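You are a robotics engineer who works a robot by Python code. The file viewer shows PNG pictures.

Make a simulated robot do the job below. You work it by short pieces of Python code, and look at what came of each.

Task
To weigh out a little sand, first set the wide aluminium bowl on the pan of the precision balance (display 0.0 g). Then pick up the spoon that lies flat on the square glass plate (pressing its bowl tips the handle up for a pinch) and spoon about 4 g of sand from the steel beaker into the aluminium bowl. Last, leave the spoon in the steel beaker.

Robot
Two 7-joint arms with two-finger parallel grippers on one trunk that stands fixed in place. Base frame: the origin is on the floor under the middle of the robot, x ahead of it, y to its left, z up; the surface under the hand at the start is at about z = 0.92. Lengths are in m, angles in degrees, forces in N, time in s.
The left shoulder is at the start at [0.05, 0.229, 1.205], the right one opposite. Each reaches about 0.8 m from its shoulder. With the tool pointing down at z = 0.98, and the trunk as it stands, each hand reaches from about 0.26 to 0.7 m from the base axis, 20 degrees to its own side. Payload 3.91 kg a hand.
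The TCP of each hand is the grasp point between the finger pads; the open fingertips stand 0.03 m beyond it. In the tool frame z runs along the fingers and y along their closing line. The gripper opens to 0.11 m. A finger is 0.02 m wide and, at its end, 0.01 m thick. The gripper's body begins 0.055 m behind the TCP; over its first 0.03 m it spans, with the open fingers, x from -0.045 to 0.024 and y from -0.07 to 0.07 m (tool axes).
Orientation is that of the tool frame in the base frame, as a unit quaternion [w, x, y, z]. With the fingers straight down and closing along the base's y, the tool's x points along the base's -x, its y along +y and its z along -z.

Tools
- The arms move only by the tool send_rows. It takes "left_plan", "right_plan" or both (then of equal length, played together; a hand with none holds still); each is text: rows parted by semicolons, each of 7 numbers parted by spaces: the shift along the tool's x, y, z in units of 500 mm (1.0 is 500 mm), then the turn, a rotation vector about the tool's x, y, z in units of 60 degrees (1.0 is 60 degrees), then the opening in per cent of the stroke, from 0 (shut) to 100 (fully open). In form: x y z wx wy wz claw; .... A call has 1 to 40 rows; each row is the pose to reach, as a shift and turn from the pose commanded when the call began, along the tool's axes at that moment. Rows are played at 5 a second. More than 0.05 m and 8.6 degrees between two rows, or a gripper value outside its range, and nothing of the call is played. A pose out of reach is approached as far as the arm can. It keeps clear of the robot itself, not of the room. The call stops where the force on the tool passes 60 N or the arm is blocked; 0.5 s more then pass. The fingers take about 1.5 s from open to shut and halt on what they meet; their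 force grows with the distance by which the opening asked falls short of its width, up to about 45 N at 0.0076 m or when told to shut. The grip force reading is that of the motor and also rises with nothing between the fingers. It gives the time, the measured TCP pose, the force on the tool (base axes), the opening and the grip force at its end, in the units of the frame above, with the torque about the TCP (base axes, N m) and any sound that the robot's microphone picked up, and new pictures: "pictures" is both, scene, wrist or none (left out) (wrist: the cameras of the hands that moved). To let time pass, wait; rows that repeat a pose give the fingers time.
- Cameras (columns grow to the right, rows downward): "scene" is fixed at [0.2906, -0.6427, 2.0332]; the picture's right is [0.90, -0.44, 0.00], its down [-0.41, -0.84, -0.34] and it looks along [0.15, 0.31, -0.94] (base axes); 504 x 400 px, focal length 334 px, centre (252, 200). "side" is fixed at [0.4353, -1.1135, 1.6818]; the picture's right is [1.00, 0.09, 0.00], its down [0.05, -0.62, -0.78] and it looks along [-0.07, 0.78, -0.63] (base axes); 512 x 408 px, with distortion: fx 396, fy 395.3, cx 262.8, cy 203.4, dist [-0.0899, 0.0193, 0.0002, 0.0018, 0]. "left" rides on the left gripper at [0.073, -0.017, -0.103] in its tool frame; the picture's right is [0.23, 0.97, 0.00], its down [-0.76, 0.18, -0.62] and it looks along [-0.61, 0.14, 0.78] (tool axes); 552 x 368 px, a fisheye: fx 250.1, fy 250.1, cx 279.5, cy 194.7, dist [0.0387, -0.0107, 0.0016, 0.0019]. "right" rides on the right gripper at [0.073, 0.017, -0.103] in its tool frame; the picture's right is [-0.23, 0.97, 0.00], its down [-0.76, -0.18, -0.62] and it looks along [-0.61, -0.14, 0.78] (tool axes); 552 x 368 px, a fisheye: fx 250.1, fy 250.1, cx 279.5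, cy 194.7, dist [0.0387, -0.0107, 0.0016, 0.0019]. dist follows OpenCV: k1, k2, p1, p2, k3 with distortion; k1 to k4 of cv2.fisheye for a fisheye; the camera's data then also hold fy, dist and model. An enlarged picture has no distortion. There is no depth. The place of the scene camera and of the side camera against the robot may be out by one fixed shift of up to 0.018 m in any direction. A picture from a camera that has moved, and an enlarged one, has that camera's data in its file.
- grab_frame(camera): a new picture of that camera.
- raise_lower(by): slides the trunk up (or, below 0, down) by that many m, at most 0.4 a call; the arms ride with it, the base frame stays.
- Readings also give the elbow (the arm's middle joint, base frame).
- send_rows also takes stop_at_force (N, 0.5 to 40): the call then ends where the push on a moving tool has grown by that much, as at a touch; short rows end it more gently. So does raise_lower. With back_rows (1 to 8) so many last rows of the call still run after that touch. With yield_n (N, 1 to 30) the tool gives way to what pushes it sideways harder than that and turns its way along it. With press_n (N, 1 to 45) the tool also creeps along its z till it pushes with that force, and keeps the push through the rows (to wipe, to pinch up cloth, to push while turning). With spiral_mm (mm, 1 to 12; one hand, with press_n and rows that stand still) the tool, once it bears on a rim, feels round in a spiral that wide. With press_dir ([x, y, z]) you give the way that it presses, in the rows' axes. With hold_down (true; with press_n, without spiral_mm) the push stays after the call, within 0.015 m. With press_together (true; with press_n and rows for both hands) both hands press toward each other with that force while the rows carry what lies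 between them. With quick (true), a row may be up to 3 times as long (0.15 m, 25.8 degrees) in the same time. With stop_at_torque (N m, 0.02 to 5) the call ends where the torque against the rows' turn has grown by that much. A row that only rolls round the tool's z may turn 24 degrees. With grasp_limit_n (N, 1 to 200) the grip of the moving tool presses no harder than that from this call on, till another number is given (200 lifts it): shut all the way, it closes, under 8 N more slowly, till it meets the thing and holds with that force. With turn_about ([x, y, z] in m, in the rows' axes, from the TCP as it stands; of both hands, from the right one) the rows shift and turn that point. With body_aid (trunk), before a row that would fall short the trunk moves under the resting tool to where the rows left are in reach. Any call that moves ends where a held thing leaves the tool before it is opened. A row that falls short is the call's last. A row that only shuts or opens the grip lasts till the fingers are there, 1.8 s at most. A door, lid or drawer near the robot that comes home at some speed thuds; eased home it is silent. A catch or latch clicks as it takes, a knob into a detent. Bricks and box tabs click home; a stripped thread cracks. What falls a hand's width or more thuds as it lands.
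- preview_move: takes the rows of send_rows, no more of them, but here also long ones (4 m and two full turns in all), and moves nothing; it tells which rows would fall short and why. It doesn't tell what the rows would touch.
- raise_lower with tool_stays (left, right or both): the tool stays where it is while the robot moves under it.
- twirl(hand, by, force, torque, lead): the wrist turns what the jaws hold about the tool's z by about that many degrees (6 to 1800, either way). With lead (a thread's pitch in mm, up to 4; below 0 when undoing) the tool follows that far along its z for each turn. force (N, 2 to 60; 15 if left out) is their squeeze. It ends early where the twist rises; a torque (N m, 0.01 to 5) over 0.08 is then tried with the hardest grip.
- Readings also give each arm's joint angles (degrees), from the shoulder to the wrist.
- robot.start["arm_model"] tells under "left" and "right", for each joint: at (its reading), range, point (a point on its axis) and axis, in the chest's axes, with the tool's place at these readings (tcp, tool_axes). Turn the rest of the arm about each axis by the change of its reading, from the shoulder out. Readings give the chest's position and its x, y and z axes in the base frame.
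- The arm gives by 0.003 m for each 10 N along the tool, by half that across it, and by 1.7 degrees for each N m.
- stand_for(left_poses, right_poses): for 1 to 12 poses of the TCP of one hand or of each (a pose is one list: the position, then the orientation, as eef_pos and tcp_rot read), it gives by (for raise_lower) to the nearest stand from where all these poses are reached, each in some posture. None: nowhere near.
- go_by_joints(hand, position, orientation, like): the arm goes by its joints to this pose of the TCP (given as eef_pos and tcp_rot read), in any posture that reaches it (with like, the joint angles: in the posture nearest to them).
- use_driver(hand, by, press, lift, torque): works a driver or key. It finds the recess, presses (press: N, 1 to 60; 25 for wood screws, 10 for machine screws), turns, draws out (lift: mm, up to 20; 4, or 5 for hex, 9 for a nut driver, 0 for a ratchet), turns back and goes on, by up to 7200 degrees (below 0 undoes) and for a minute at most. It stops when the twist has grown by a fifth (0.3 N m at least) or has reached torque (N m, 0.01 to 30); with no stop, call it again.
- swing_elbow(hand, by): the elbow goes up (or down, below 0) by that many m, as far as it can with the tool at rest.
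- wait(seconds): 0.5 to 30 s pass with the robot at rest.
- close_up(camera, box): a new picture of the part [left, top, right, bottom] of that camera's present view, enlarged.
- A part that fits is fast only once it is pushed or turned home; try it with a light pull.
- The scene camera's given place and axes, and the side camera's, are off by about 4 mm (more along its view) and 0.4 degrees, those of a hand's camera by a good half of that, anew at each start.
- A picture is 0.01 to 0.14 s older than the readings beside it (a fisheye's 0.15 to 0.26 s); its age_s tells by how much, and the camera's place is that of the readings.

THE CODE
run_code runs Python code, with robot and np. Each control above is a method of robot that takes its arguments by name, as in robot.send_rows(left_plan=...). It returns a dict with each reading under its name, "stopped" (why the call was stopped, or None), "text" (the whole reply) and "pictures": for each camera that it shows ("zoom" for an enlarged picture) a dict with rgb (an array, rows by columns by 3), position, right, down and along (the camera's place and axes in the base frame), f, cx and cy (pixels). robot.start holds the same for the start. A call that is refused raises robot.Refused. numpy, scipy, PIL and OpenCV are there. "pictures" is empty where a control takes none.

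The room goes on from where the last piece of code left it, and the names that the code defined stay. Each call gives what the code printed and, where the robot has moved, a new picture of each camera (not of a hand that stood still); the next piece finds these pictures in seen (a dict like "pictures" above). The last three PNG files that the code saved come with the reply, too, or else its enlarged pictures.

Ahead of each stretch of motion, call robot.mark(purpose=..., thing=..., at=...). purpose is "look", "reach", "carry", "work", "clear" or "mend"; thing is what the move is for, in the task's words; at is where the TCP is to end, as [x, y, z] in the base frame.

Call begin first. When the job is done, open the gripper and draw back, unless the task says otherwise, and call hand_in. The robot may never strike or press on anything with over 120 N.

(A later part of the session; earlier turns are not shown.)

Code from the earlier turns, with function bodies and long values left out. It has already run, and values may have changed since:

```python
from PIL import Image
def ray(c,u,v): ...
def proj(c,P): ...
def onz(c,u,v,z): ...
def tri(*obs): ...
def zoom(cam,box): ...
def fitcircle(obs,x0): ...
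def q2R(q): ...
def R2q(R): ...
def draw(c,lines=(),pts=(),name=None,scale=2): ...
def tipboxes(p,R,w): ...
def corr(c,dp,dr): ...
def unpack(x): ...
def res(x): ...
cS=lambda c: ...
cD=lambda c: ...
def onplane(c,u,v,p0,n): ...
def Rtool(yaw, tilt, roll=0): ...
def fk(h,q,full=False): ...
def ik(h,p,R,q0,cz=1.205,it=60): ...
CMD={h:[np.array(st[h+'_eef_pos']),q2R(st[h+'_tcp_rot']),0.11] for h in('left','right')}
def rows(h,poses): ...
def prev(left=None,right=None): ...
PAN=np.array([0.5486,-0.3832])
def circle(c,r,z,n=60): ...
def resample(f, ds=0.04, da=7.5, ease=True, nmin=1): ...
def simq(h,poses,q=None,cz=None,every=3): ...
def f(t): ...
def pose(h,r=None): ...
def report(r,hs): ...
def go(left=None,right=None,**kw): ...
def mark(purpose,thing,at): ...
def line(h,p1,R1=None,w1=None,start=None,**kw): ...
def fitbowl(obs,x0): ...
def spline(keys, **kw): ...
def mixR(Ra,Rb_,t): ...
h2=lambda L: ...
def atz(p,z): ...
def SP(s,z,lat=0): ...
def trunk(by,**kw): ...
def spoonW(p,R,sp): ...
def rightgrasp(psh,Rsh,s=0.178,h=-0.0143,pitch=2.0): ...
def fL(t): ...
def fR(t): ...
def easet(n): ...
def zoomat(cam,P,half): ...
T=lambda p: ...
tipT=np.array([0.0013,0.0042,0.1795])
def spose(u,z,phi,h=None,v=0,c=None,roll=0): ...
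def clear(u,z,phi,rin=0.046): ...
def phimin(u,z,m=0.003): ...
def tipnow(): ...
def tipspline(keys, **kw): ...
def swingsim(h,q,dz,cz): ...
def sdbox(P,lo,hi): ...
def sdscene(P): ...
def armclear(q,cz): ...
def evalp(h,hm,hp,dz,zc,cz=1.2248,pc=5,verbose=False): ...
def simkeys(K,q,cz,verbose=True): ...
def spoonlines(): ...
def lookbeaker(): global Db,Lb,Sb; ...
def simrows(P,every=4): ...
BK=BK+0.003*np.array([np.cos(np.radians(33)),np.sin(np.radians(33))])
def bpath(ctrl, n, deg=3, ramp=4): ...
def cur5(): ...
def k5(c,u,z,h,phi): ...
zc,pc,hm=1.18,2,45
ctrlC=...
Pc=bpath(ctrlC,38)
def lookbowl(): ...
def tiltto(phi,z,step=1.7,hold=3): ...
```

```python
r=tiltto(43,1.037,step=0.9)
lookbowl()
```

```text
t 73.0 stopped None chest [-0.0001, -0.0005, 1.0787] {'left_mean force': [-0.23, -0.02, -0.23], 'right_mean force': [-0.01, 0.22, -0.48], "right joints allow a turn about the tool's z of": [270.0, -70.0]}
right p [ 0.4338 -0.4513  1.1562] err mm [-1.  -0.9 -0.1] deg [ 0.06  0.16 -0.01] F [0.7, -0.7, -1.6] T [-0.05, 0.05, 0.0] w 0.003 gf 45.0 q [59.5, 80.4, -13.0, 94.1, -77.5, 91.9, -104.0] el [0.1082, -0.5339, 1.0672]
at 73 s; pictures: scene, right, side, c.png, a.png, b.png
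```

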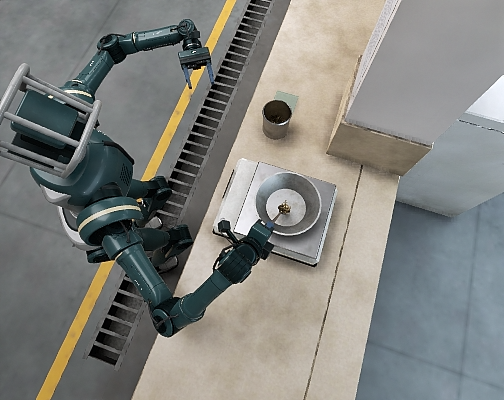

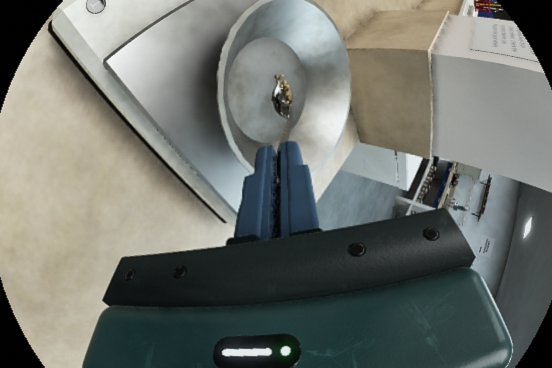

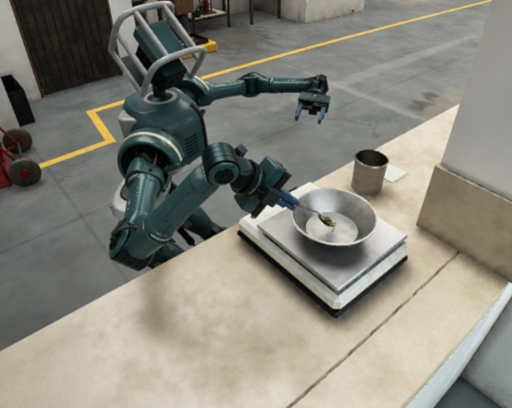

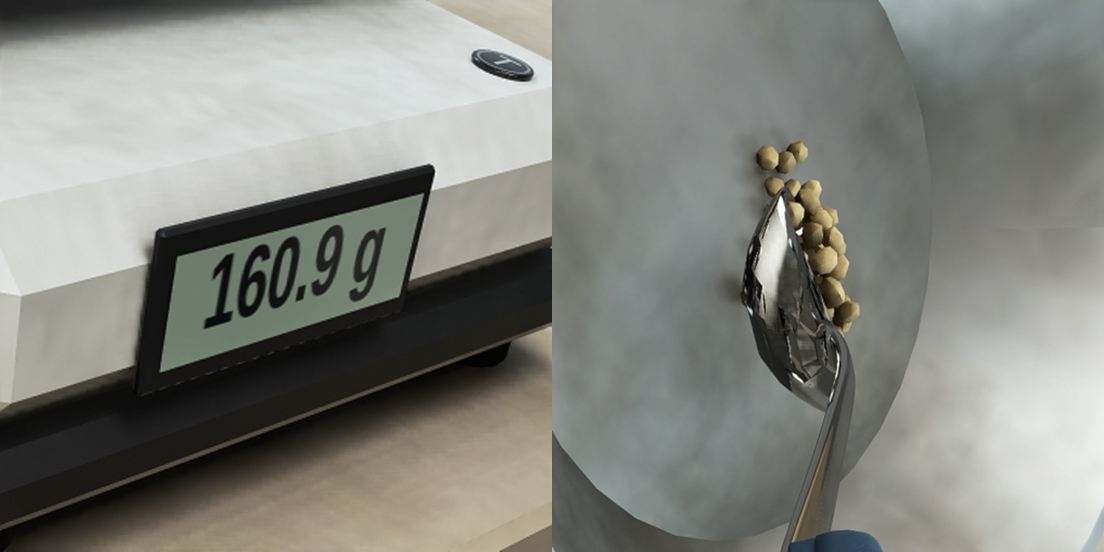

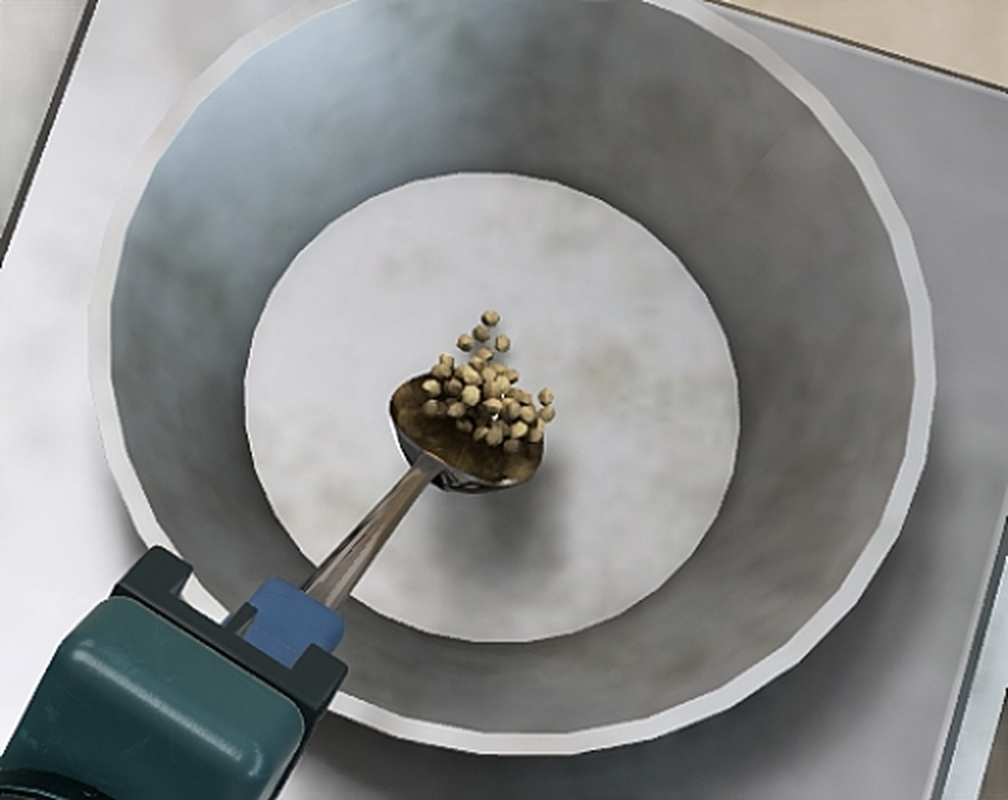

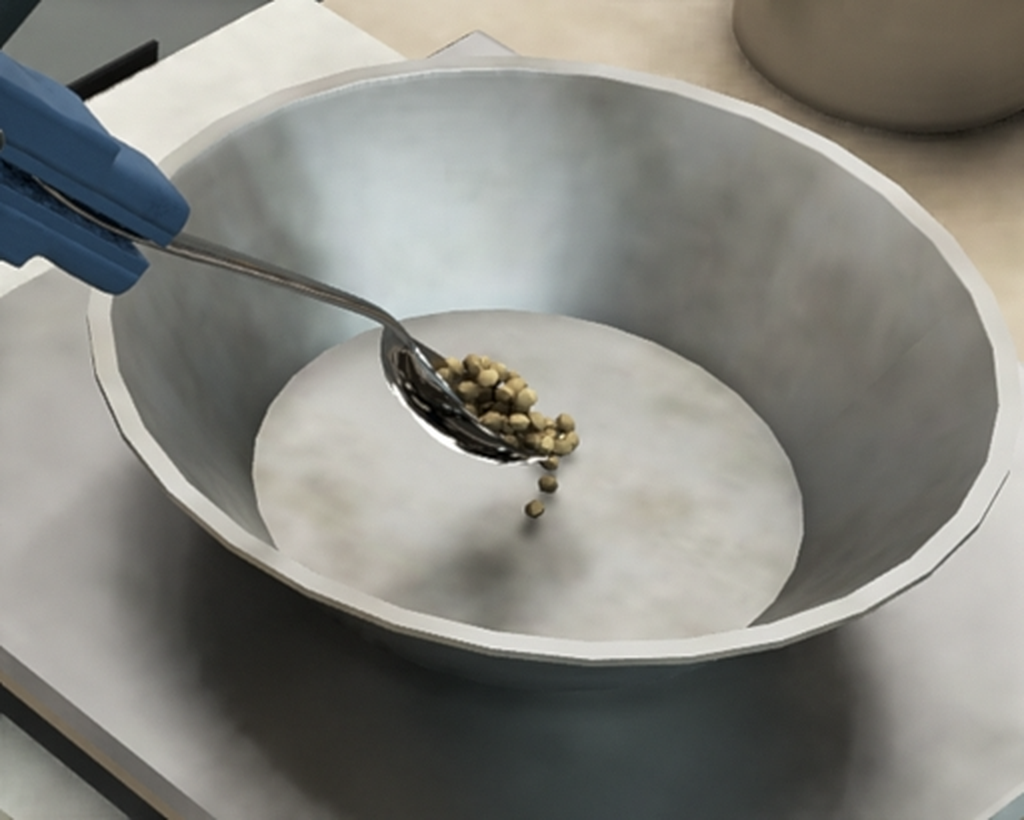

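```python
P=bpath([cur5(),k5(PAN,.002,1.036,30,78)],35,ramp=1)
o=simrows(P,every=3);print(prev(right=P))
```

```text
0 [  62.   79.  -14.   94.  -79.   94. -103.] 0.0 [ 0.12 -0.53  1.07] [0.088 0.168 0.084]
3 [  70.   73.  -18.   91.  -84.  101. -102.] 0.0 [ 0.15 -0.52  1.06] [0.093 0.172 0.084]
6 [  77.   69.  -21.   88.  -88.  107. -101.] 0.0 [ 0.17 -0.52  1.07] [0.097 0.176 0.089]
9 [  82.   65.  -24.   85.  -91.  112. -101.] 0.0 [ 0.19 -0.51  1.08] [0.102 0.181 0.097]
12 [  89.   64.  -32.   82.  -91.  113. -101.] 0.0 [ 0.2  -0.5   1.09] [0.108 0.186 0.113]
15 [  97.   63.  -43.   78.  -90.  113. -102.] 0.0 [ 0.2  -0.5   1.11] [0.113 0.19  0.132]
18 [ 105.   61.  -53.   75.  -88.  113. -102.] 0.0 [ 0.2  -0.49  1.13] [0.119 0.196 0.151]
21 [ 112.   59.  -63.   71.  -87.  113. -103.] 0.0 [ 0.21 -0.49  1.15] [0.124 0.201 0.17 ]
24 [ 117.   57.  -71.   66.  -85.  113. -104.] 0.0 [ 0.21 -0.48  1.17] [0.129 0.206 0.176]
27 [ 122.   53.  -80.   62.  -83.  113. -106.] 0.0 [ 0.22 -0.47  1.19] [0.133 0.212 0.18 ]
30 [ 126.   50.  -87.   57.  -80.  113. -108.] 0.0 [ 0.22 -0.45  1.21] [0.137 0.217 0.185]
33 [ 129.   45.  -95.   51.  -77.  113. -110.] 0.0 [ 0.23 -0.44  1.22] [0.14  0.221 0.19 ]
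34 [ 129.   44.  -97.   50.  -77.  113. -111.] 0.0 [ 0.23 -0.43  1.23] [0.141 0.222 0.191]
clr [0.088 0.168 0.083] step 3.6
every row is in reach
at 73 s; pictures: scene, side
```

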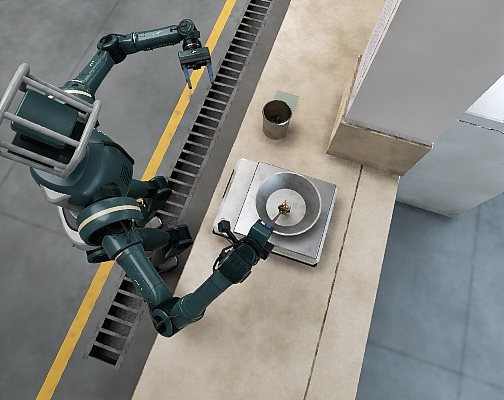

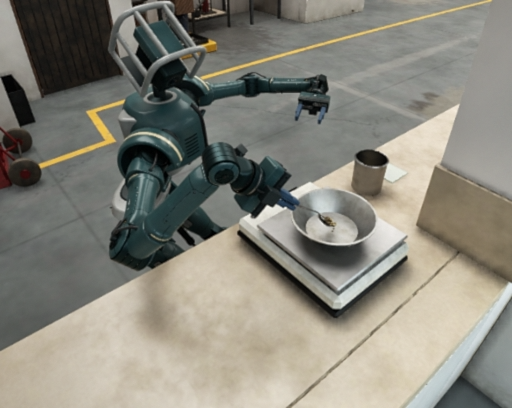

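```python
r=tiltto(48,1.037,step=1.0)
lookbowl()
```

```text
t 74.7 stopped None chest [-0.0001, -0.0005, 1.0787] {'left_mean force': [-0.28, -0.12, 0.02], 'right_mean force': [-0.07, 0.48, -0.56], "right joints allow a turn about the tool's z of": [270.0, -70.0]}
right p [ 0.4446 -0.4475  1.1675] err mm [ 0.3 -2.6 -0.1] deg [0.29 0.11 0.07] F [-0.2, 0.3, -0.6] T [-0.01, 0.06, -0.02] w 0.003 gf 45.1 q [72.9, 71.6, -19.0, 89.5, -85.5, 103.7, -102.1] el [0.1585, -0.5224, 1.065]
at 75 s; pictures: scene, right, side, c.png, a.png, b.png
```

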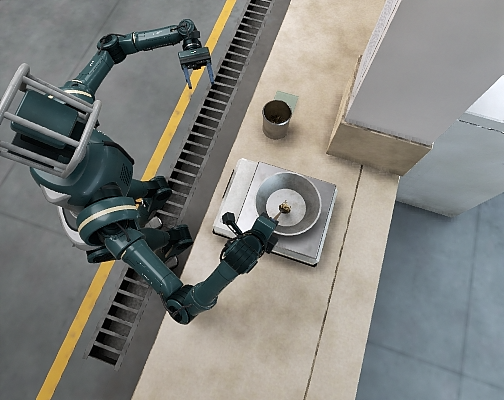

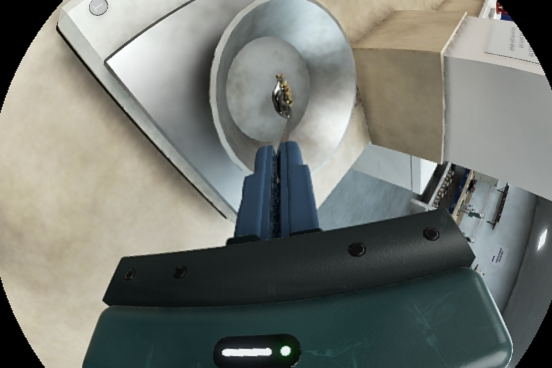

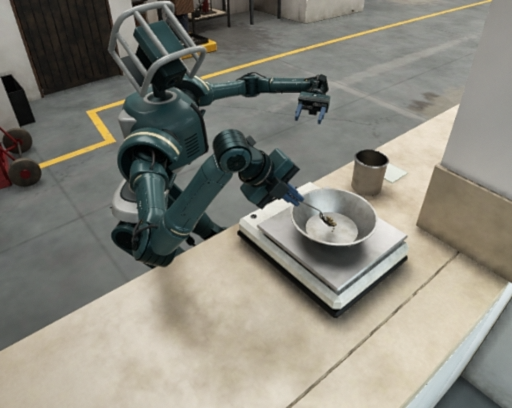

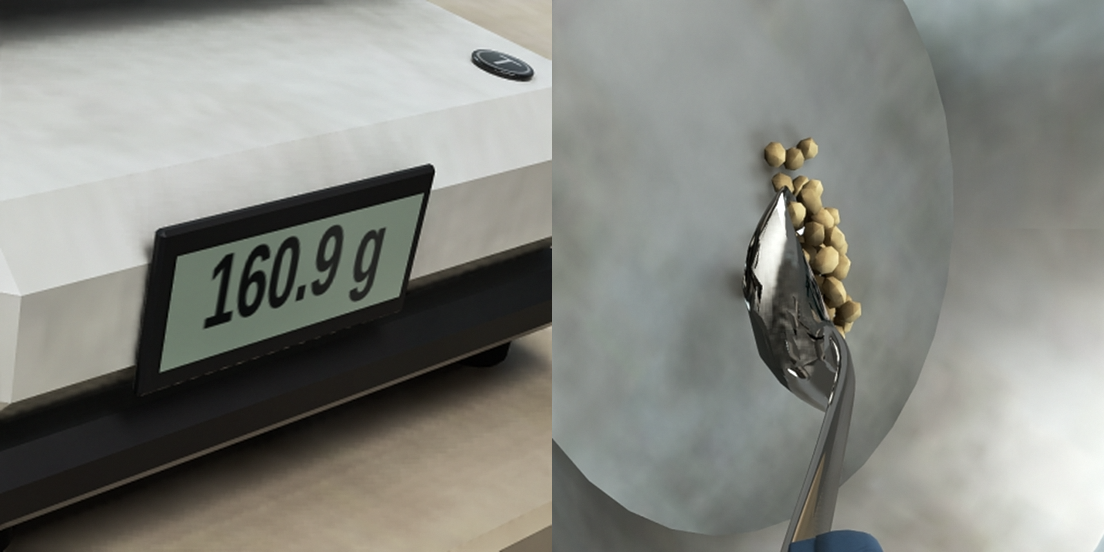

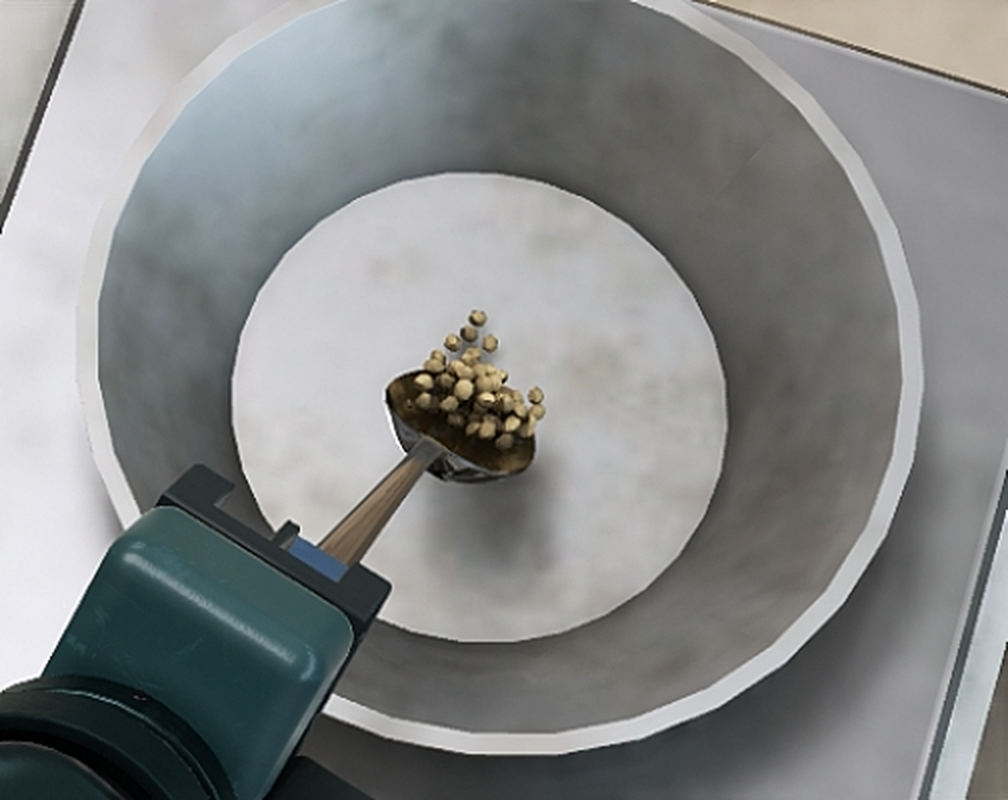

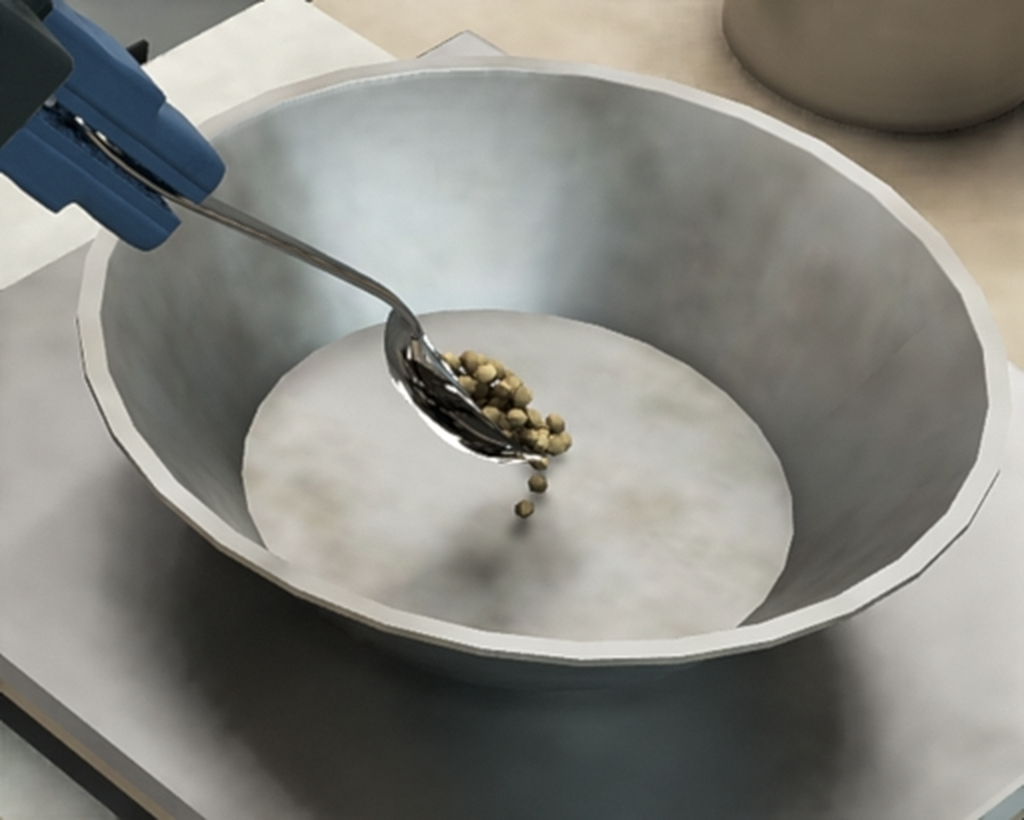

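```python
r=tiltto(52,1.037,step=0.8)
lookbowl()
```

```text
t 76.4 stopped None chest [-0.0001, -0.0005, 1.0792] {'left_mean force': [-0.01, -0.27, 0.04], 'right_mean force': [-0.2, 0.19, -0.24], "right joints allow a turn about the tool's z of": [270.0, -70.0]}
right p [ 0.4524 -0.4418  1.1742] err mm [-0.  -1.6 -1.7] deg [0.29 0.07 0.08] F [0.0, 0.3, -0.2] T [-0.01, 0.02, 0.04] w 0.003 gf 45.5 q [84.3, 69.1, -30.4, 85.6, -86.7, 107.0, -101.6] el [0.1712, -0.5137, 1.0836]
at 76 s; pictures: scene, right, side, c.png, a.png, b.png
```

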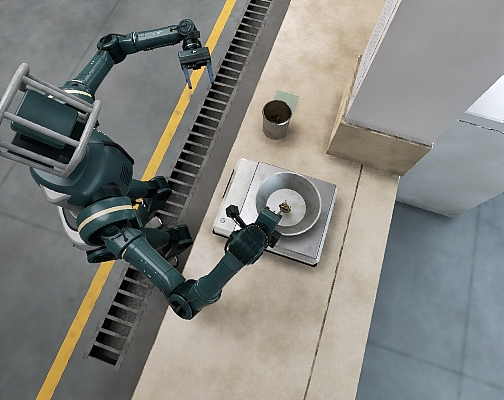

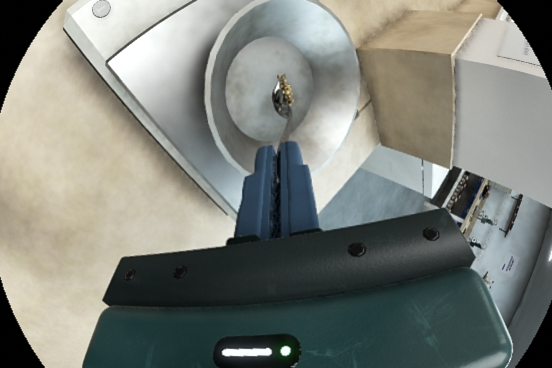

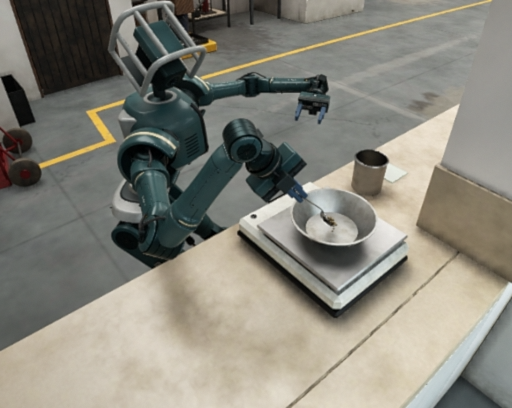

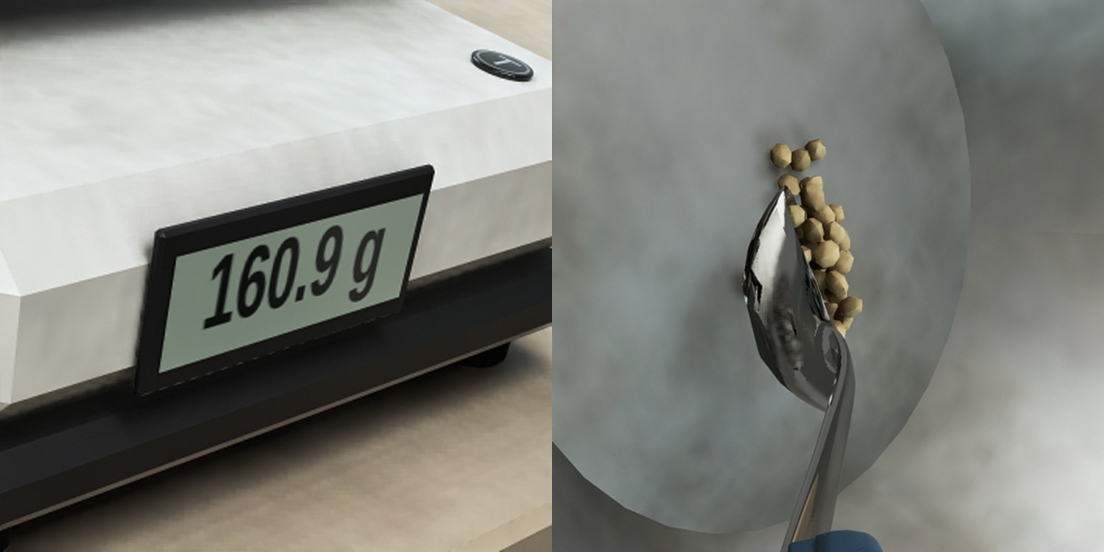

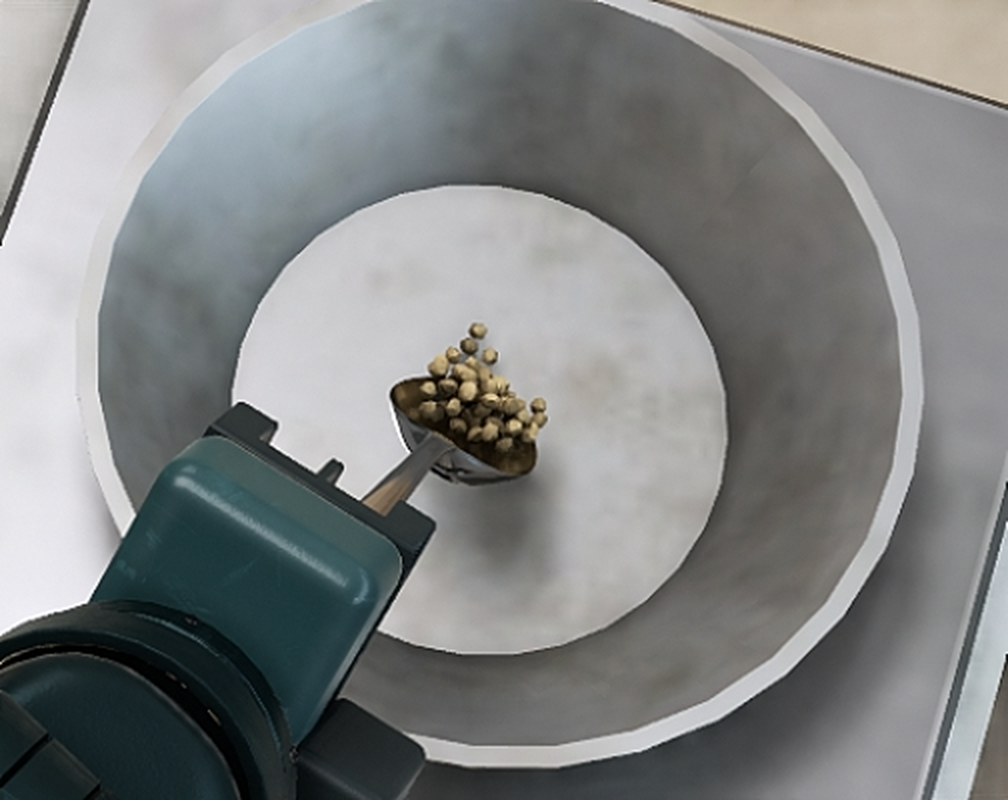

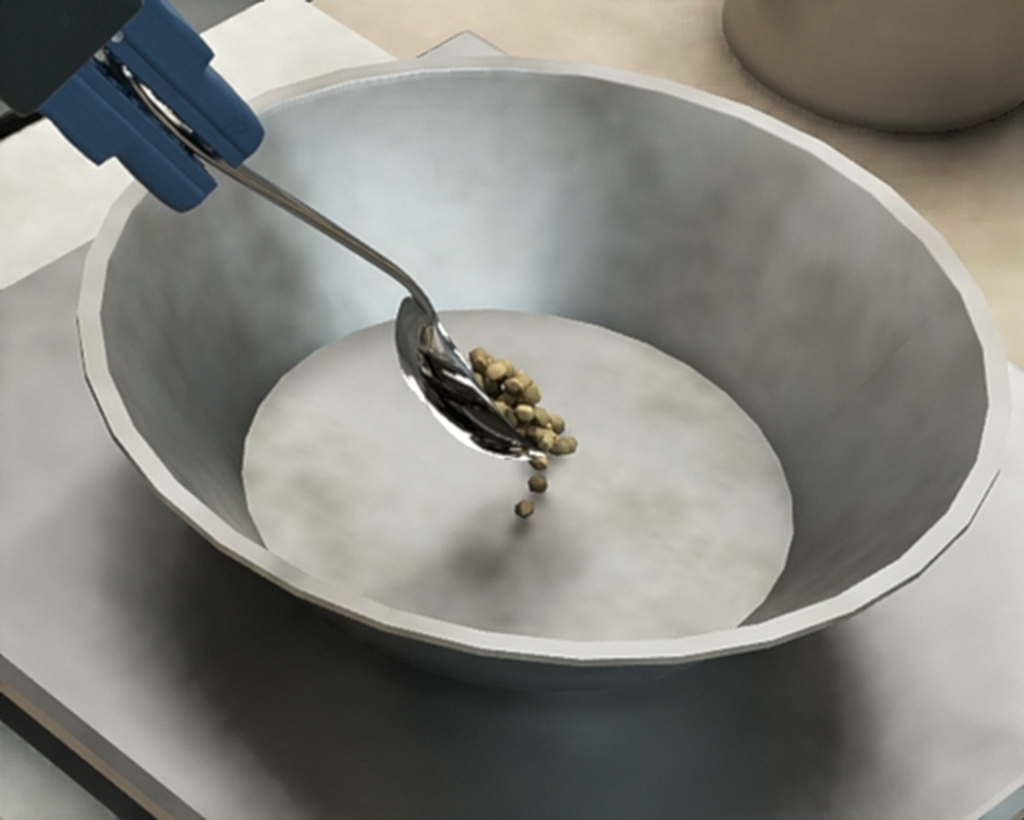

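```python
r=tiltto(55,1.037,step=0.75)
lookbowl()
```

```text
t 77.9 stopped None chest [0.0003, 0.0006, 1.0761] {'left_mean force': [-0.05, 0.09, -0.2], 'right_mean force': [0.05, -0.07, -0.35], "right joints allow a turn about the tool's z of": [270.0, -70.0]}
right p [ 0.4593 -0.4399  1.1797] err mm [ 0.5 -3.4 -1.9] deg [0.4  0.07 0.05] F [0.3, 0.0, -0.1] T [-0.02, 0.06, 0.0] w 0.003 gf 44.8 q [94.0, 67.8, -41.0, 81.9, -86.2, 108.4, -101.9] el [0.1768, -0.51, 1.1003]
at 78 s; pictures: scene, right, side, c.png, a.png, b.png
```

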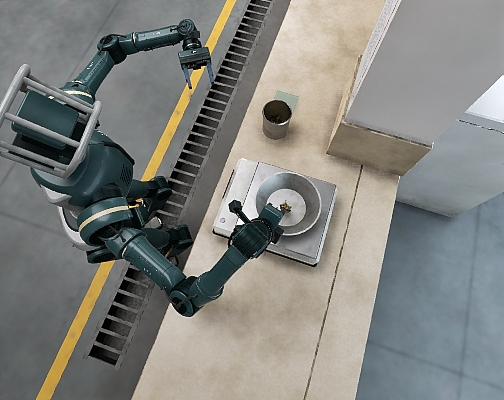

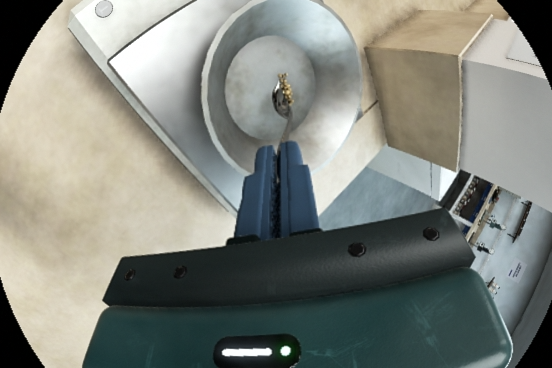

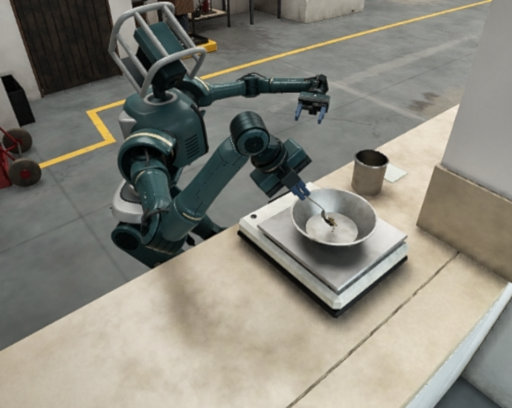

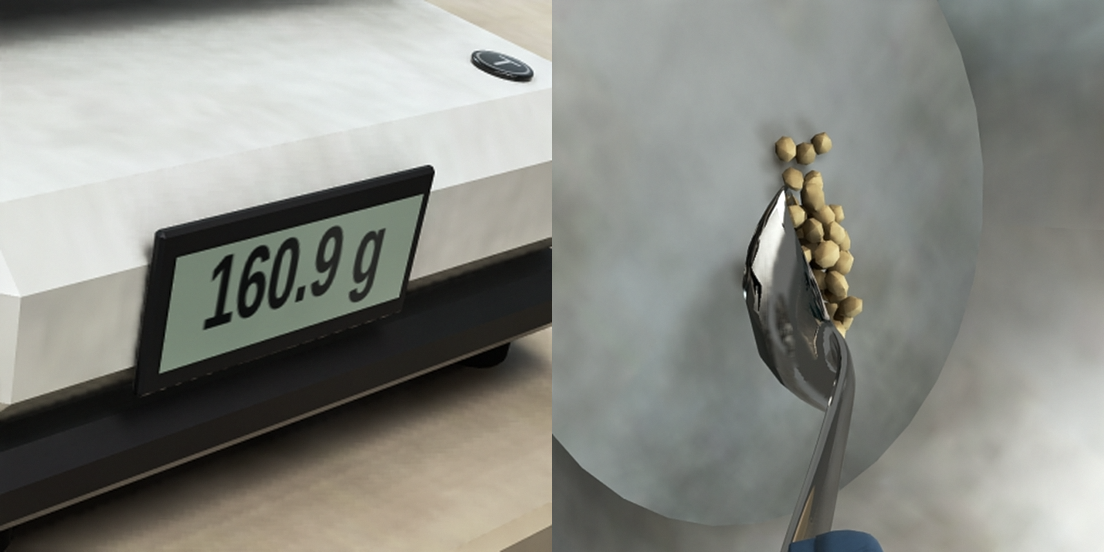

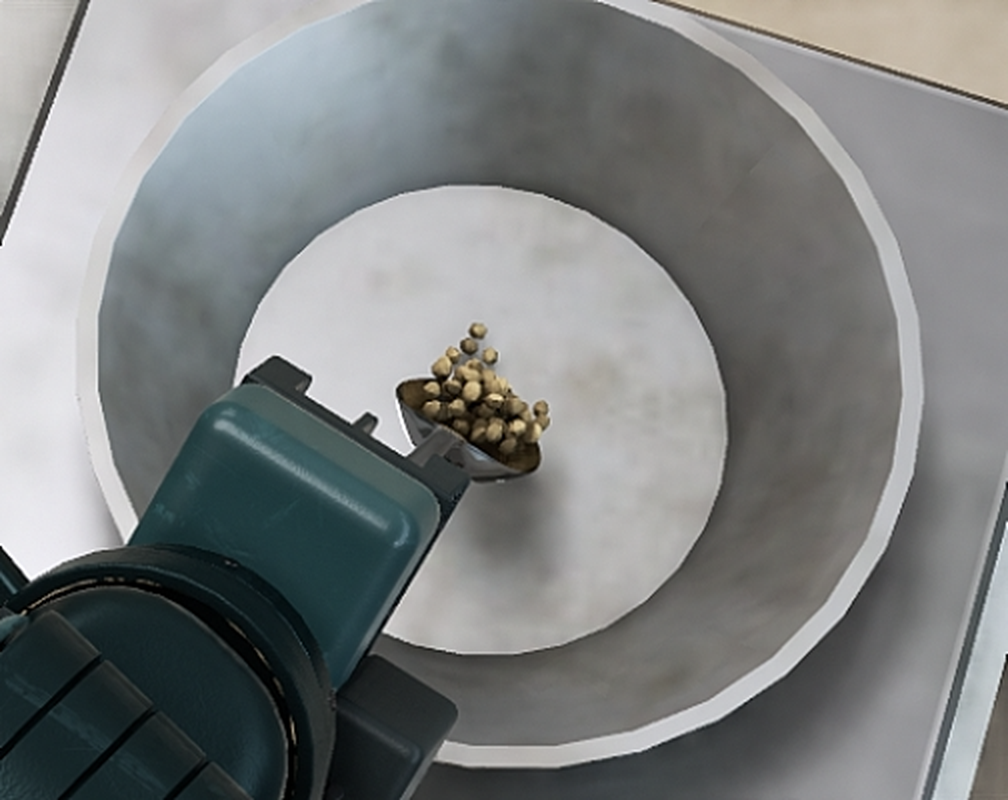

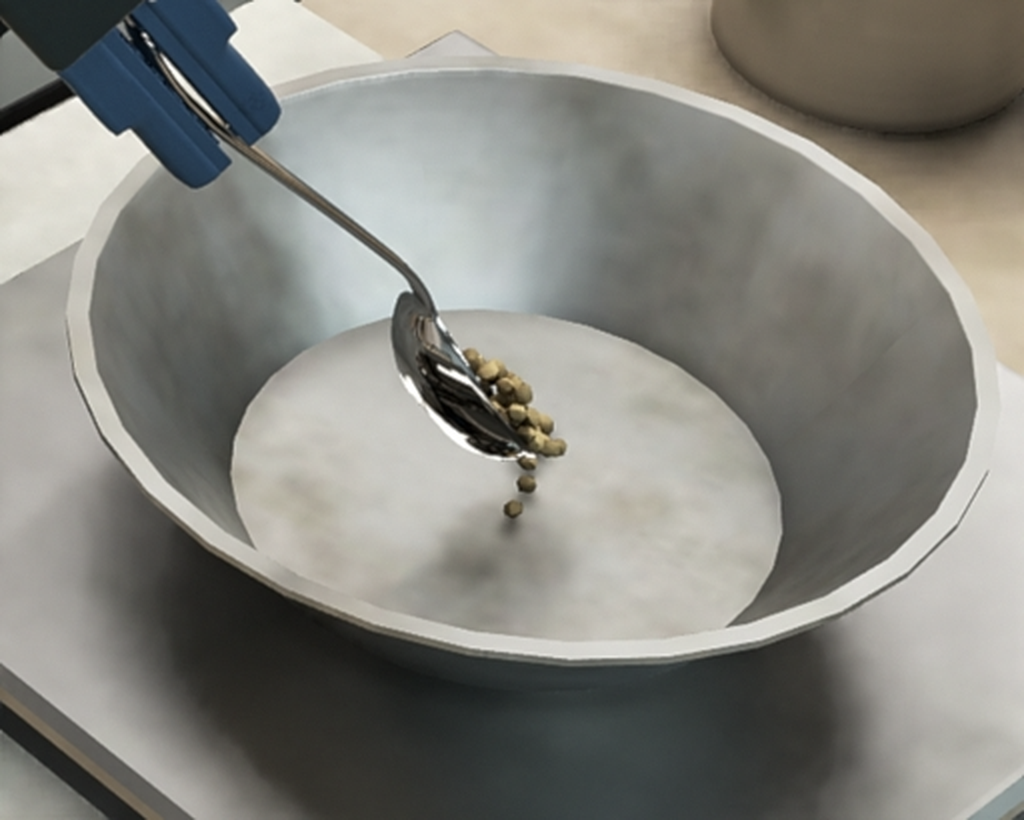

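```python
def shake(amp,cycles=2,hd=30,hold=3):
    p,R,_=CMD['right'];e=np.array([np.cos(np.radians(hd)),np.sin(np.radians(hd)),0])
    P=[(p+e*amp*s,R,0.0) for s in[-1,1]*cycles]+[(p,R,0.0)]*(1+hold)
    mark('work','sand into the aluminium bowl',p)
    return go(right=P)
r=shake(0.004)
lookbowl()
```

```text
t 79.6 stopped None chest [0.0003, 0.0006, 1.0761] {'left_mean force': [-0.05, -0.33, 0.02], 'right_mean force': [-0.17, -0.12, -0.53], "right joints allow a turn about the tool's z of": [270.0, -70.0]}
right p [ 0.4596 -0.4395  1.1802] err mm [ 0.8 -3.  -1.4] deg [0.4  0.07 0.05] F [-0.9, 0.2, -0.5] T [-0.02, 0.03, -0.03] w 0.003 gf 45.5 q [94.0, 67.5, -40.9, 81.7, -86.5, 108.4, -102.0] el [0.177, -0.5078, 1.1029]
at 80 s; pictures: scene, side, c.png, a.png, b.png
```

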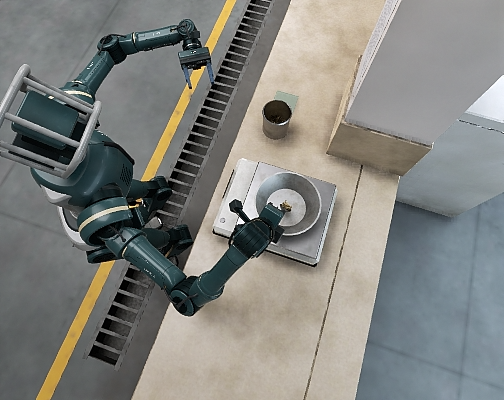

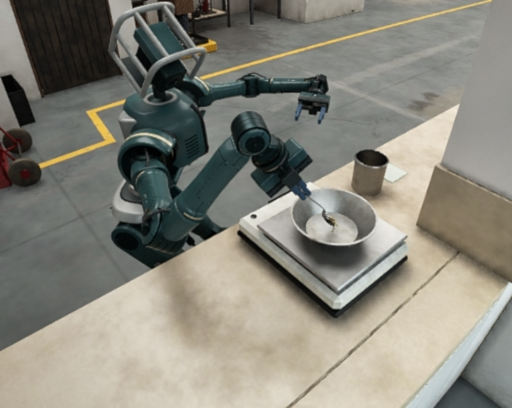

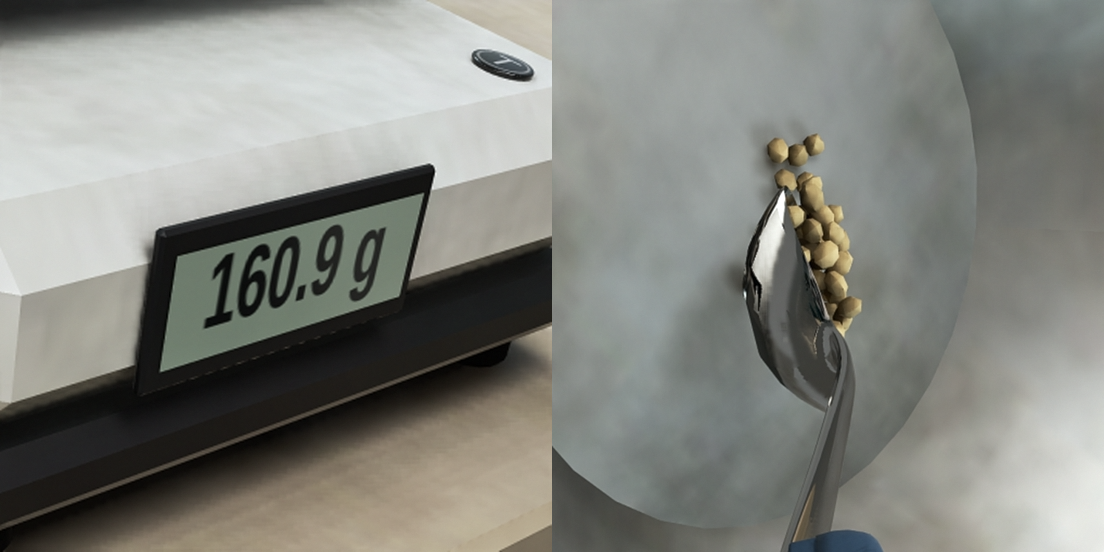

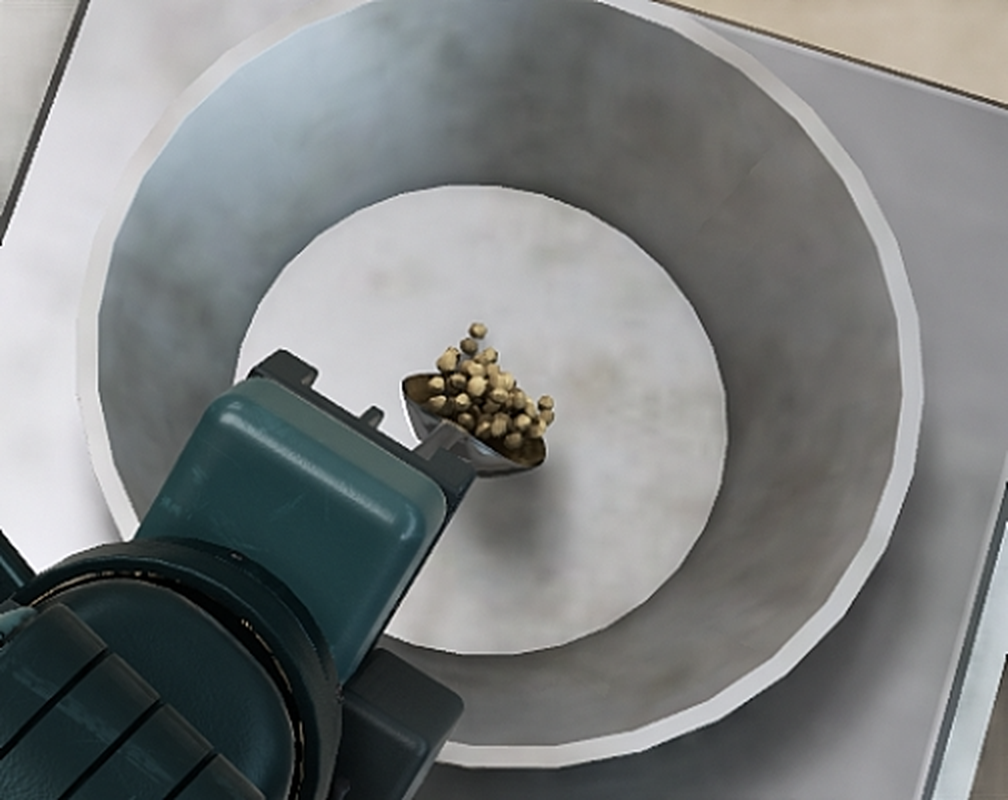

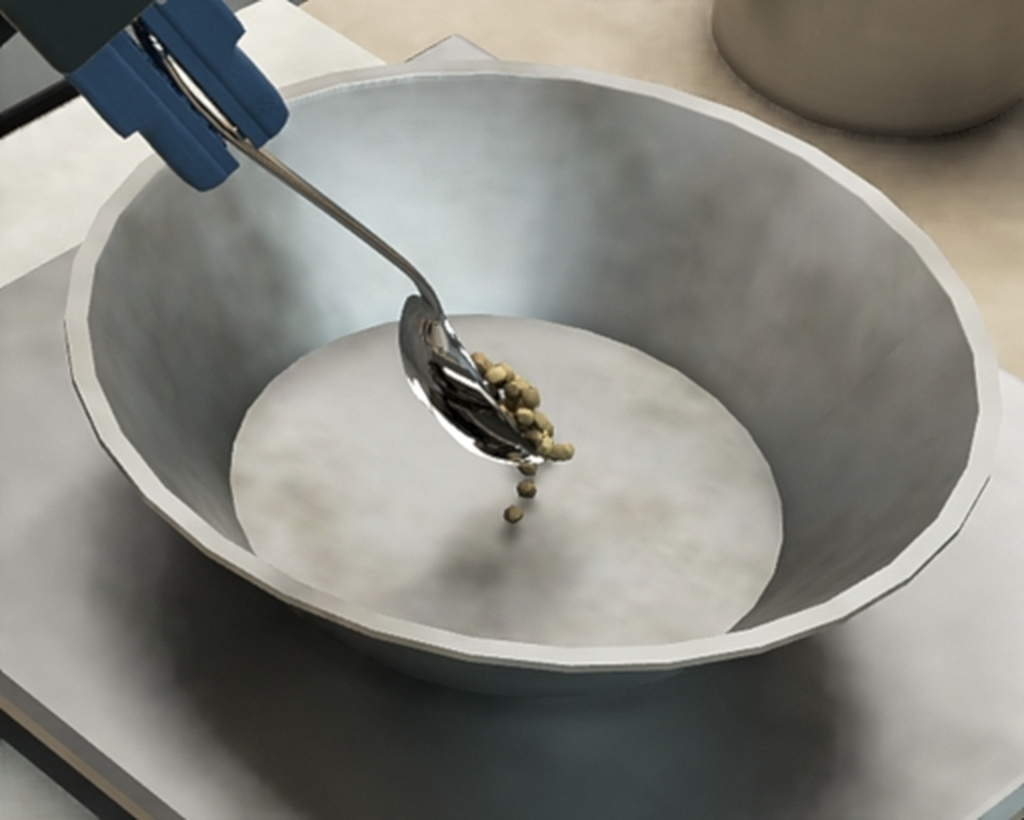

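```python
r=shake(0.010)
lookbowl()
```

```text
t 81.3 stopped None chest [0.0002, 0.0005, 1.0761] {'left_mean force': [-0.01, -0.06, -0.24], 'right_mean force': [-0.59, 0.07, -0.51], "right joints allow a turn about the tool's z of": [270.0, -70.0]}
right p [ 0.4607 -0.4376  1.1809] err mm [ 1.9 -1.1 -0.7] deg [0.04 0.16 0.02] F [-0.1, -0.2, -1.2] T [-0.02, 0.04, 0.01] w 0.0029 gf 45.2 q [94.0, 67.1, -40.9, 81.8, -86.9, 108.7, -101.9] el [0.1813, -0.5121, 1.0999]
at 81 s; pictures: scene, side, c.png, a.png, b.png
```

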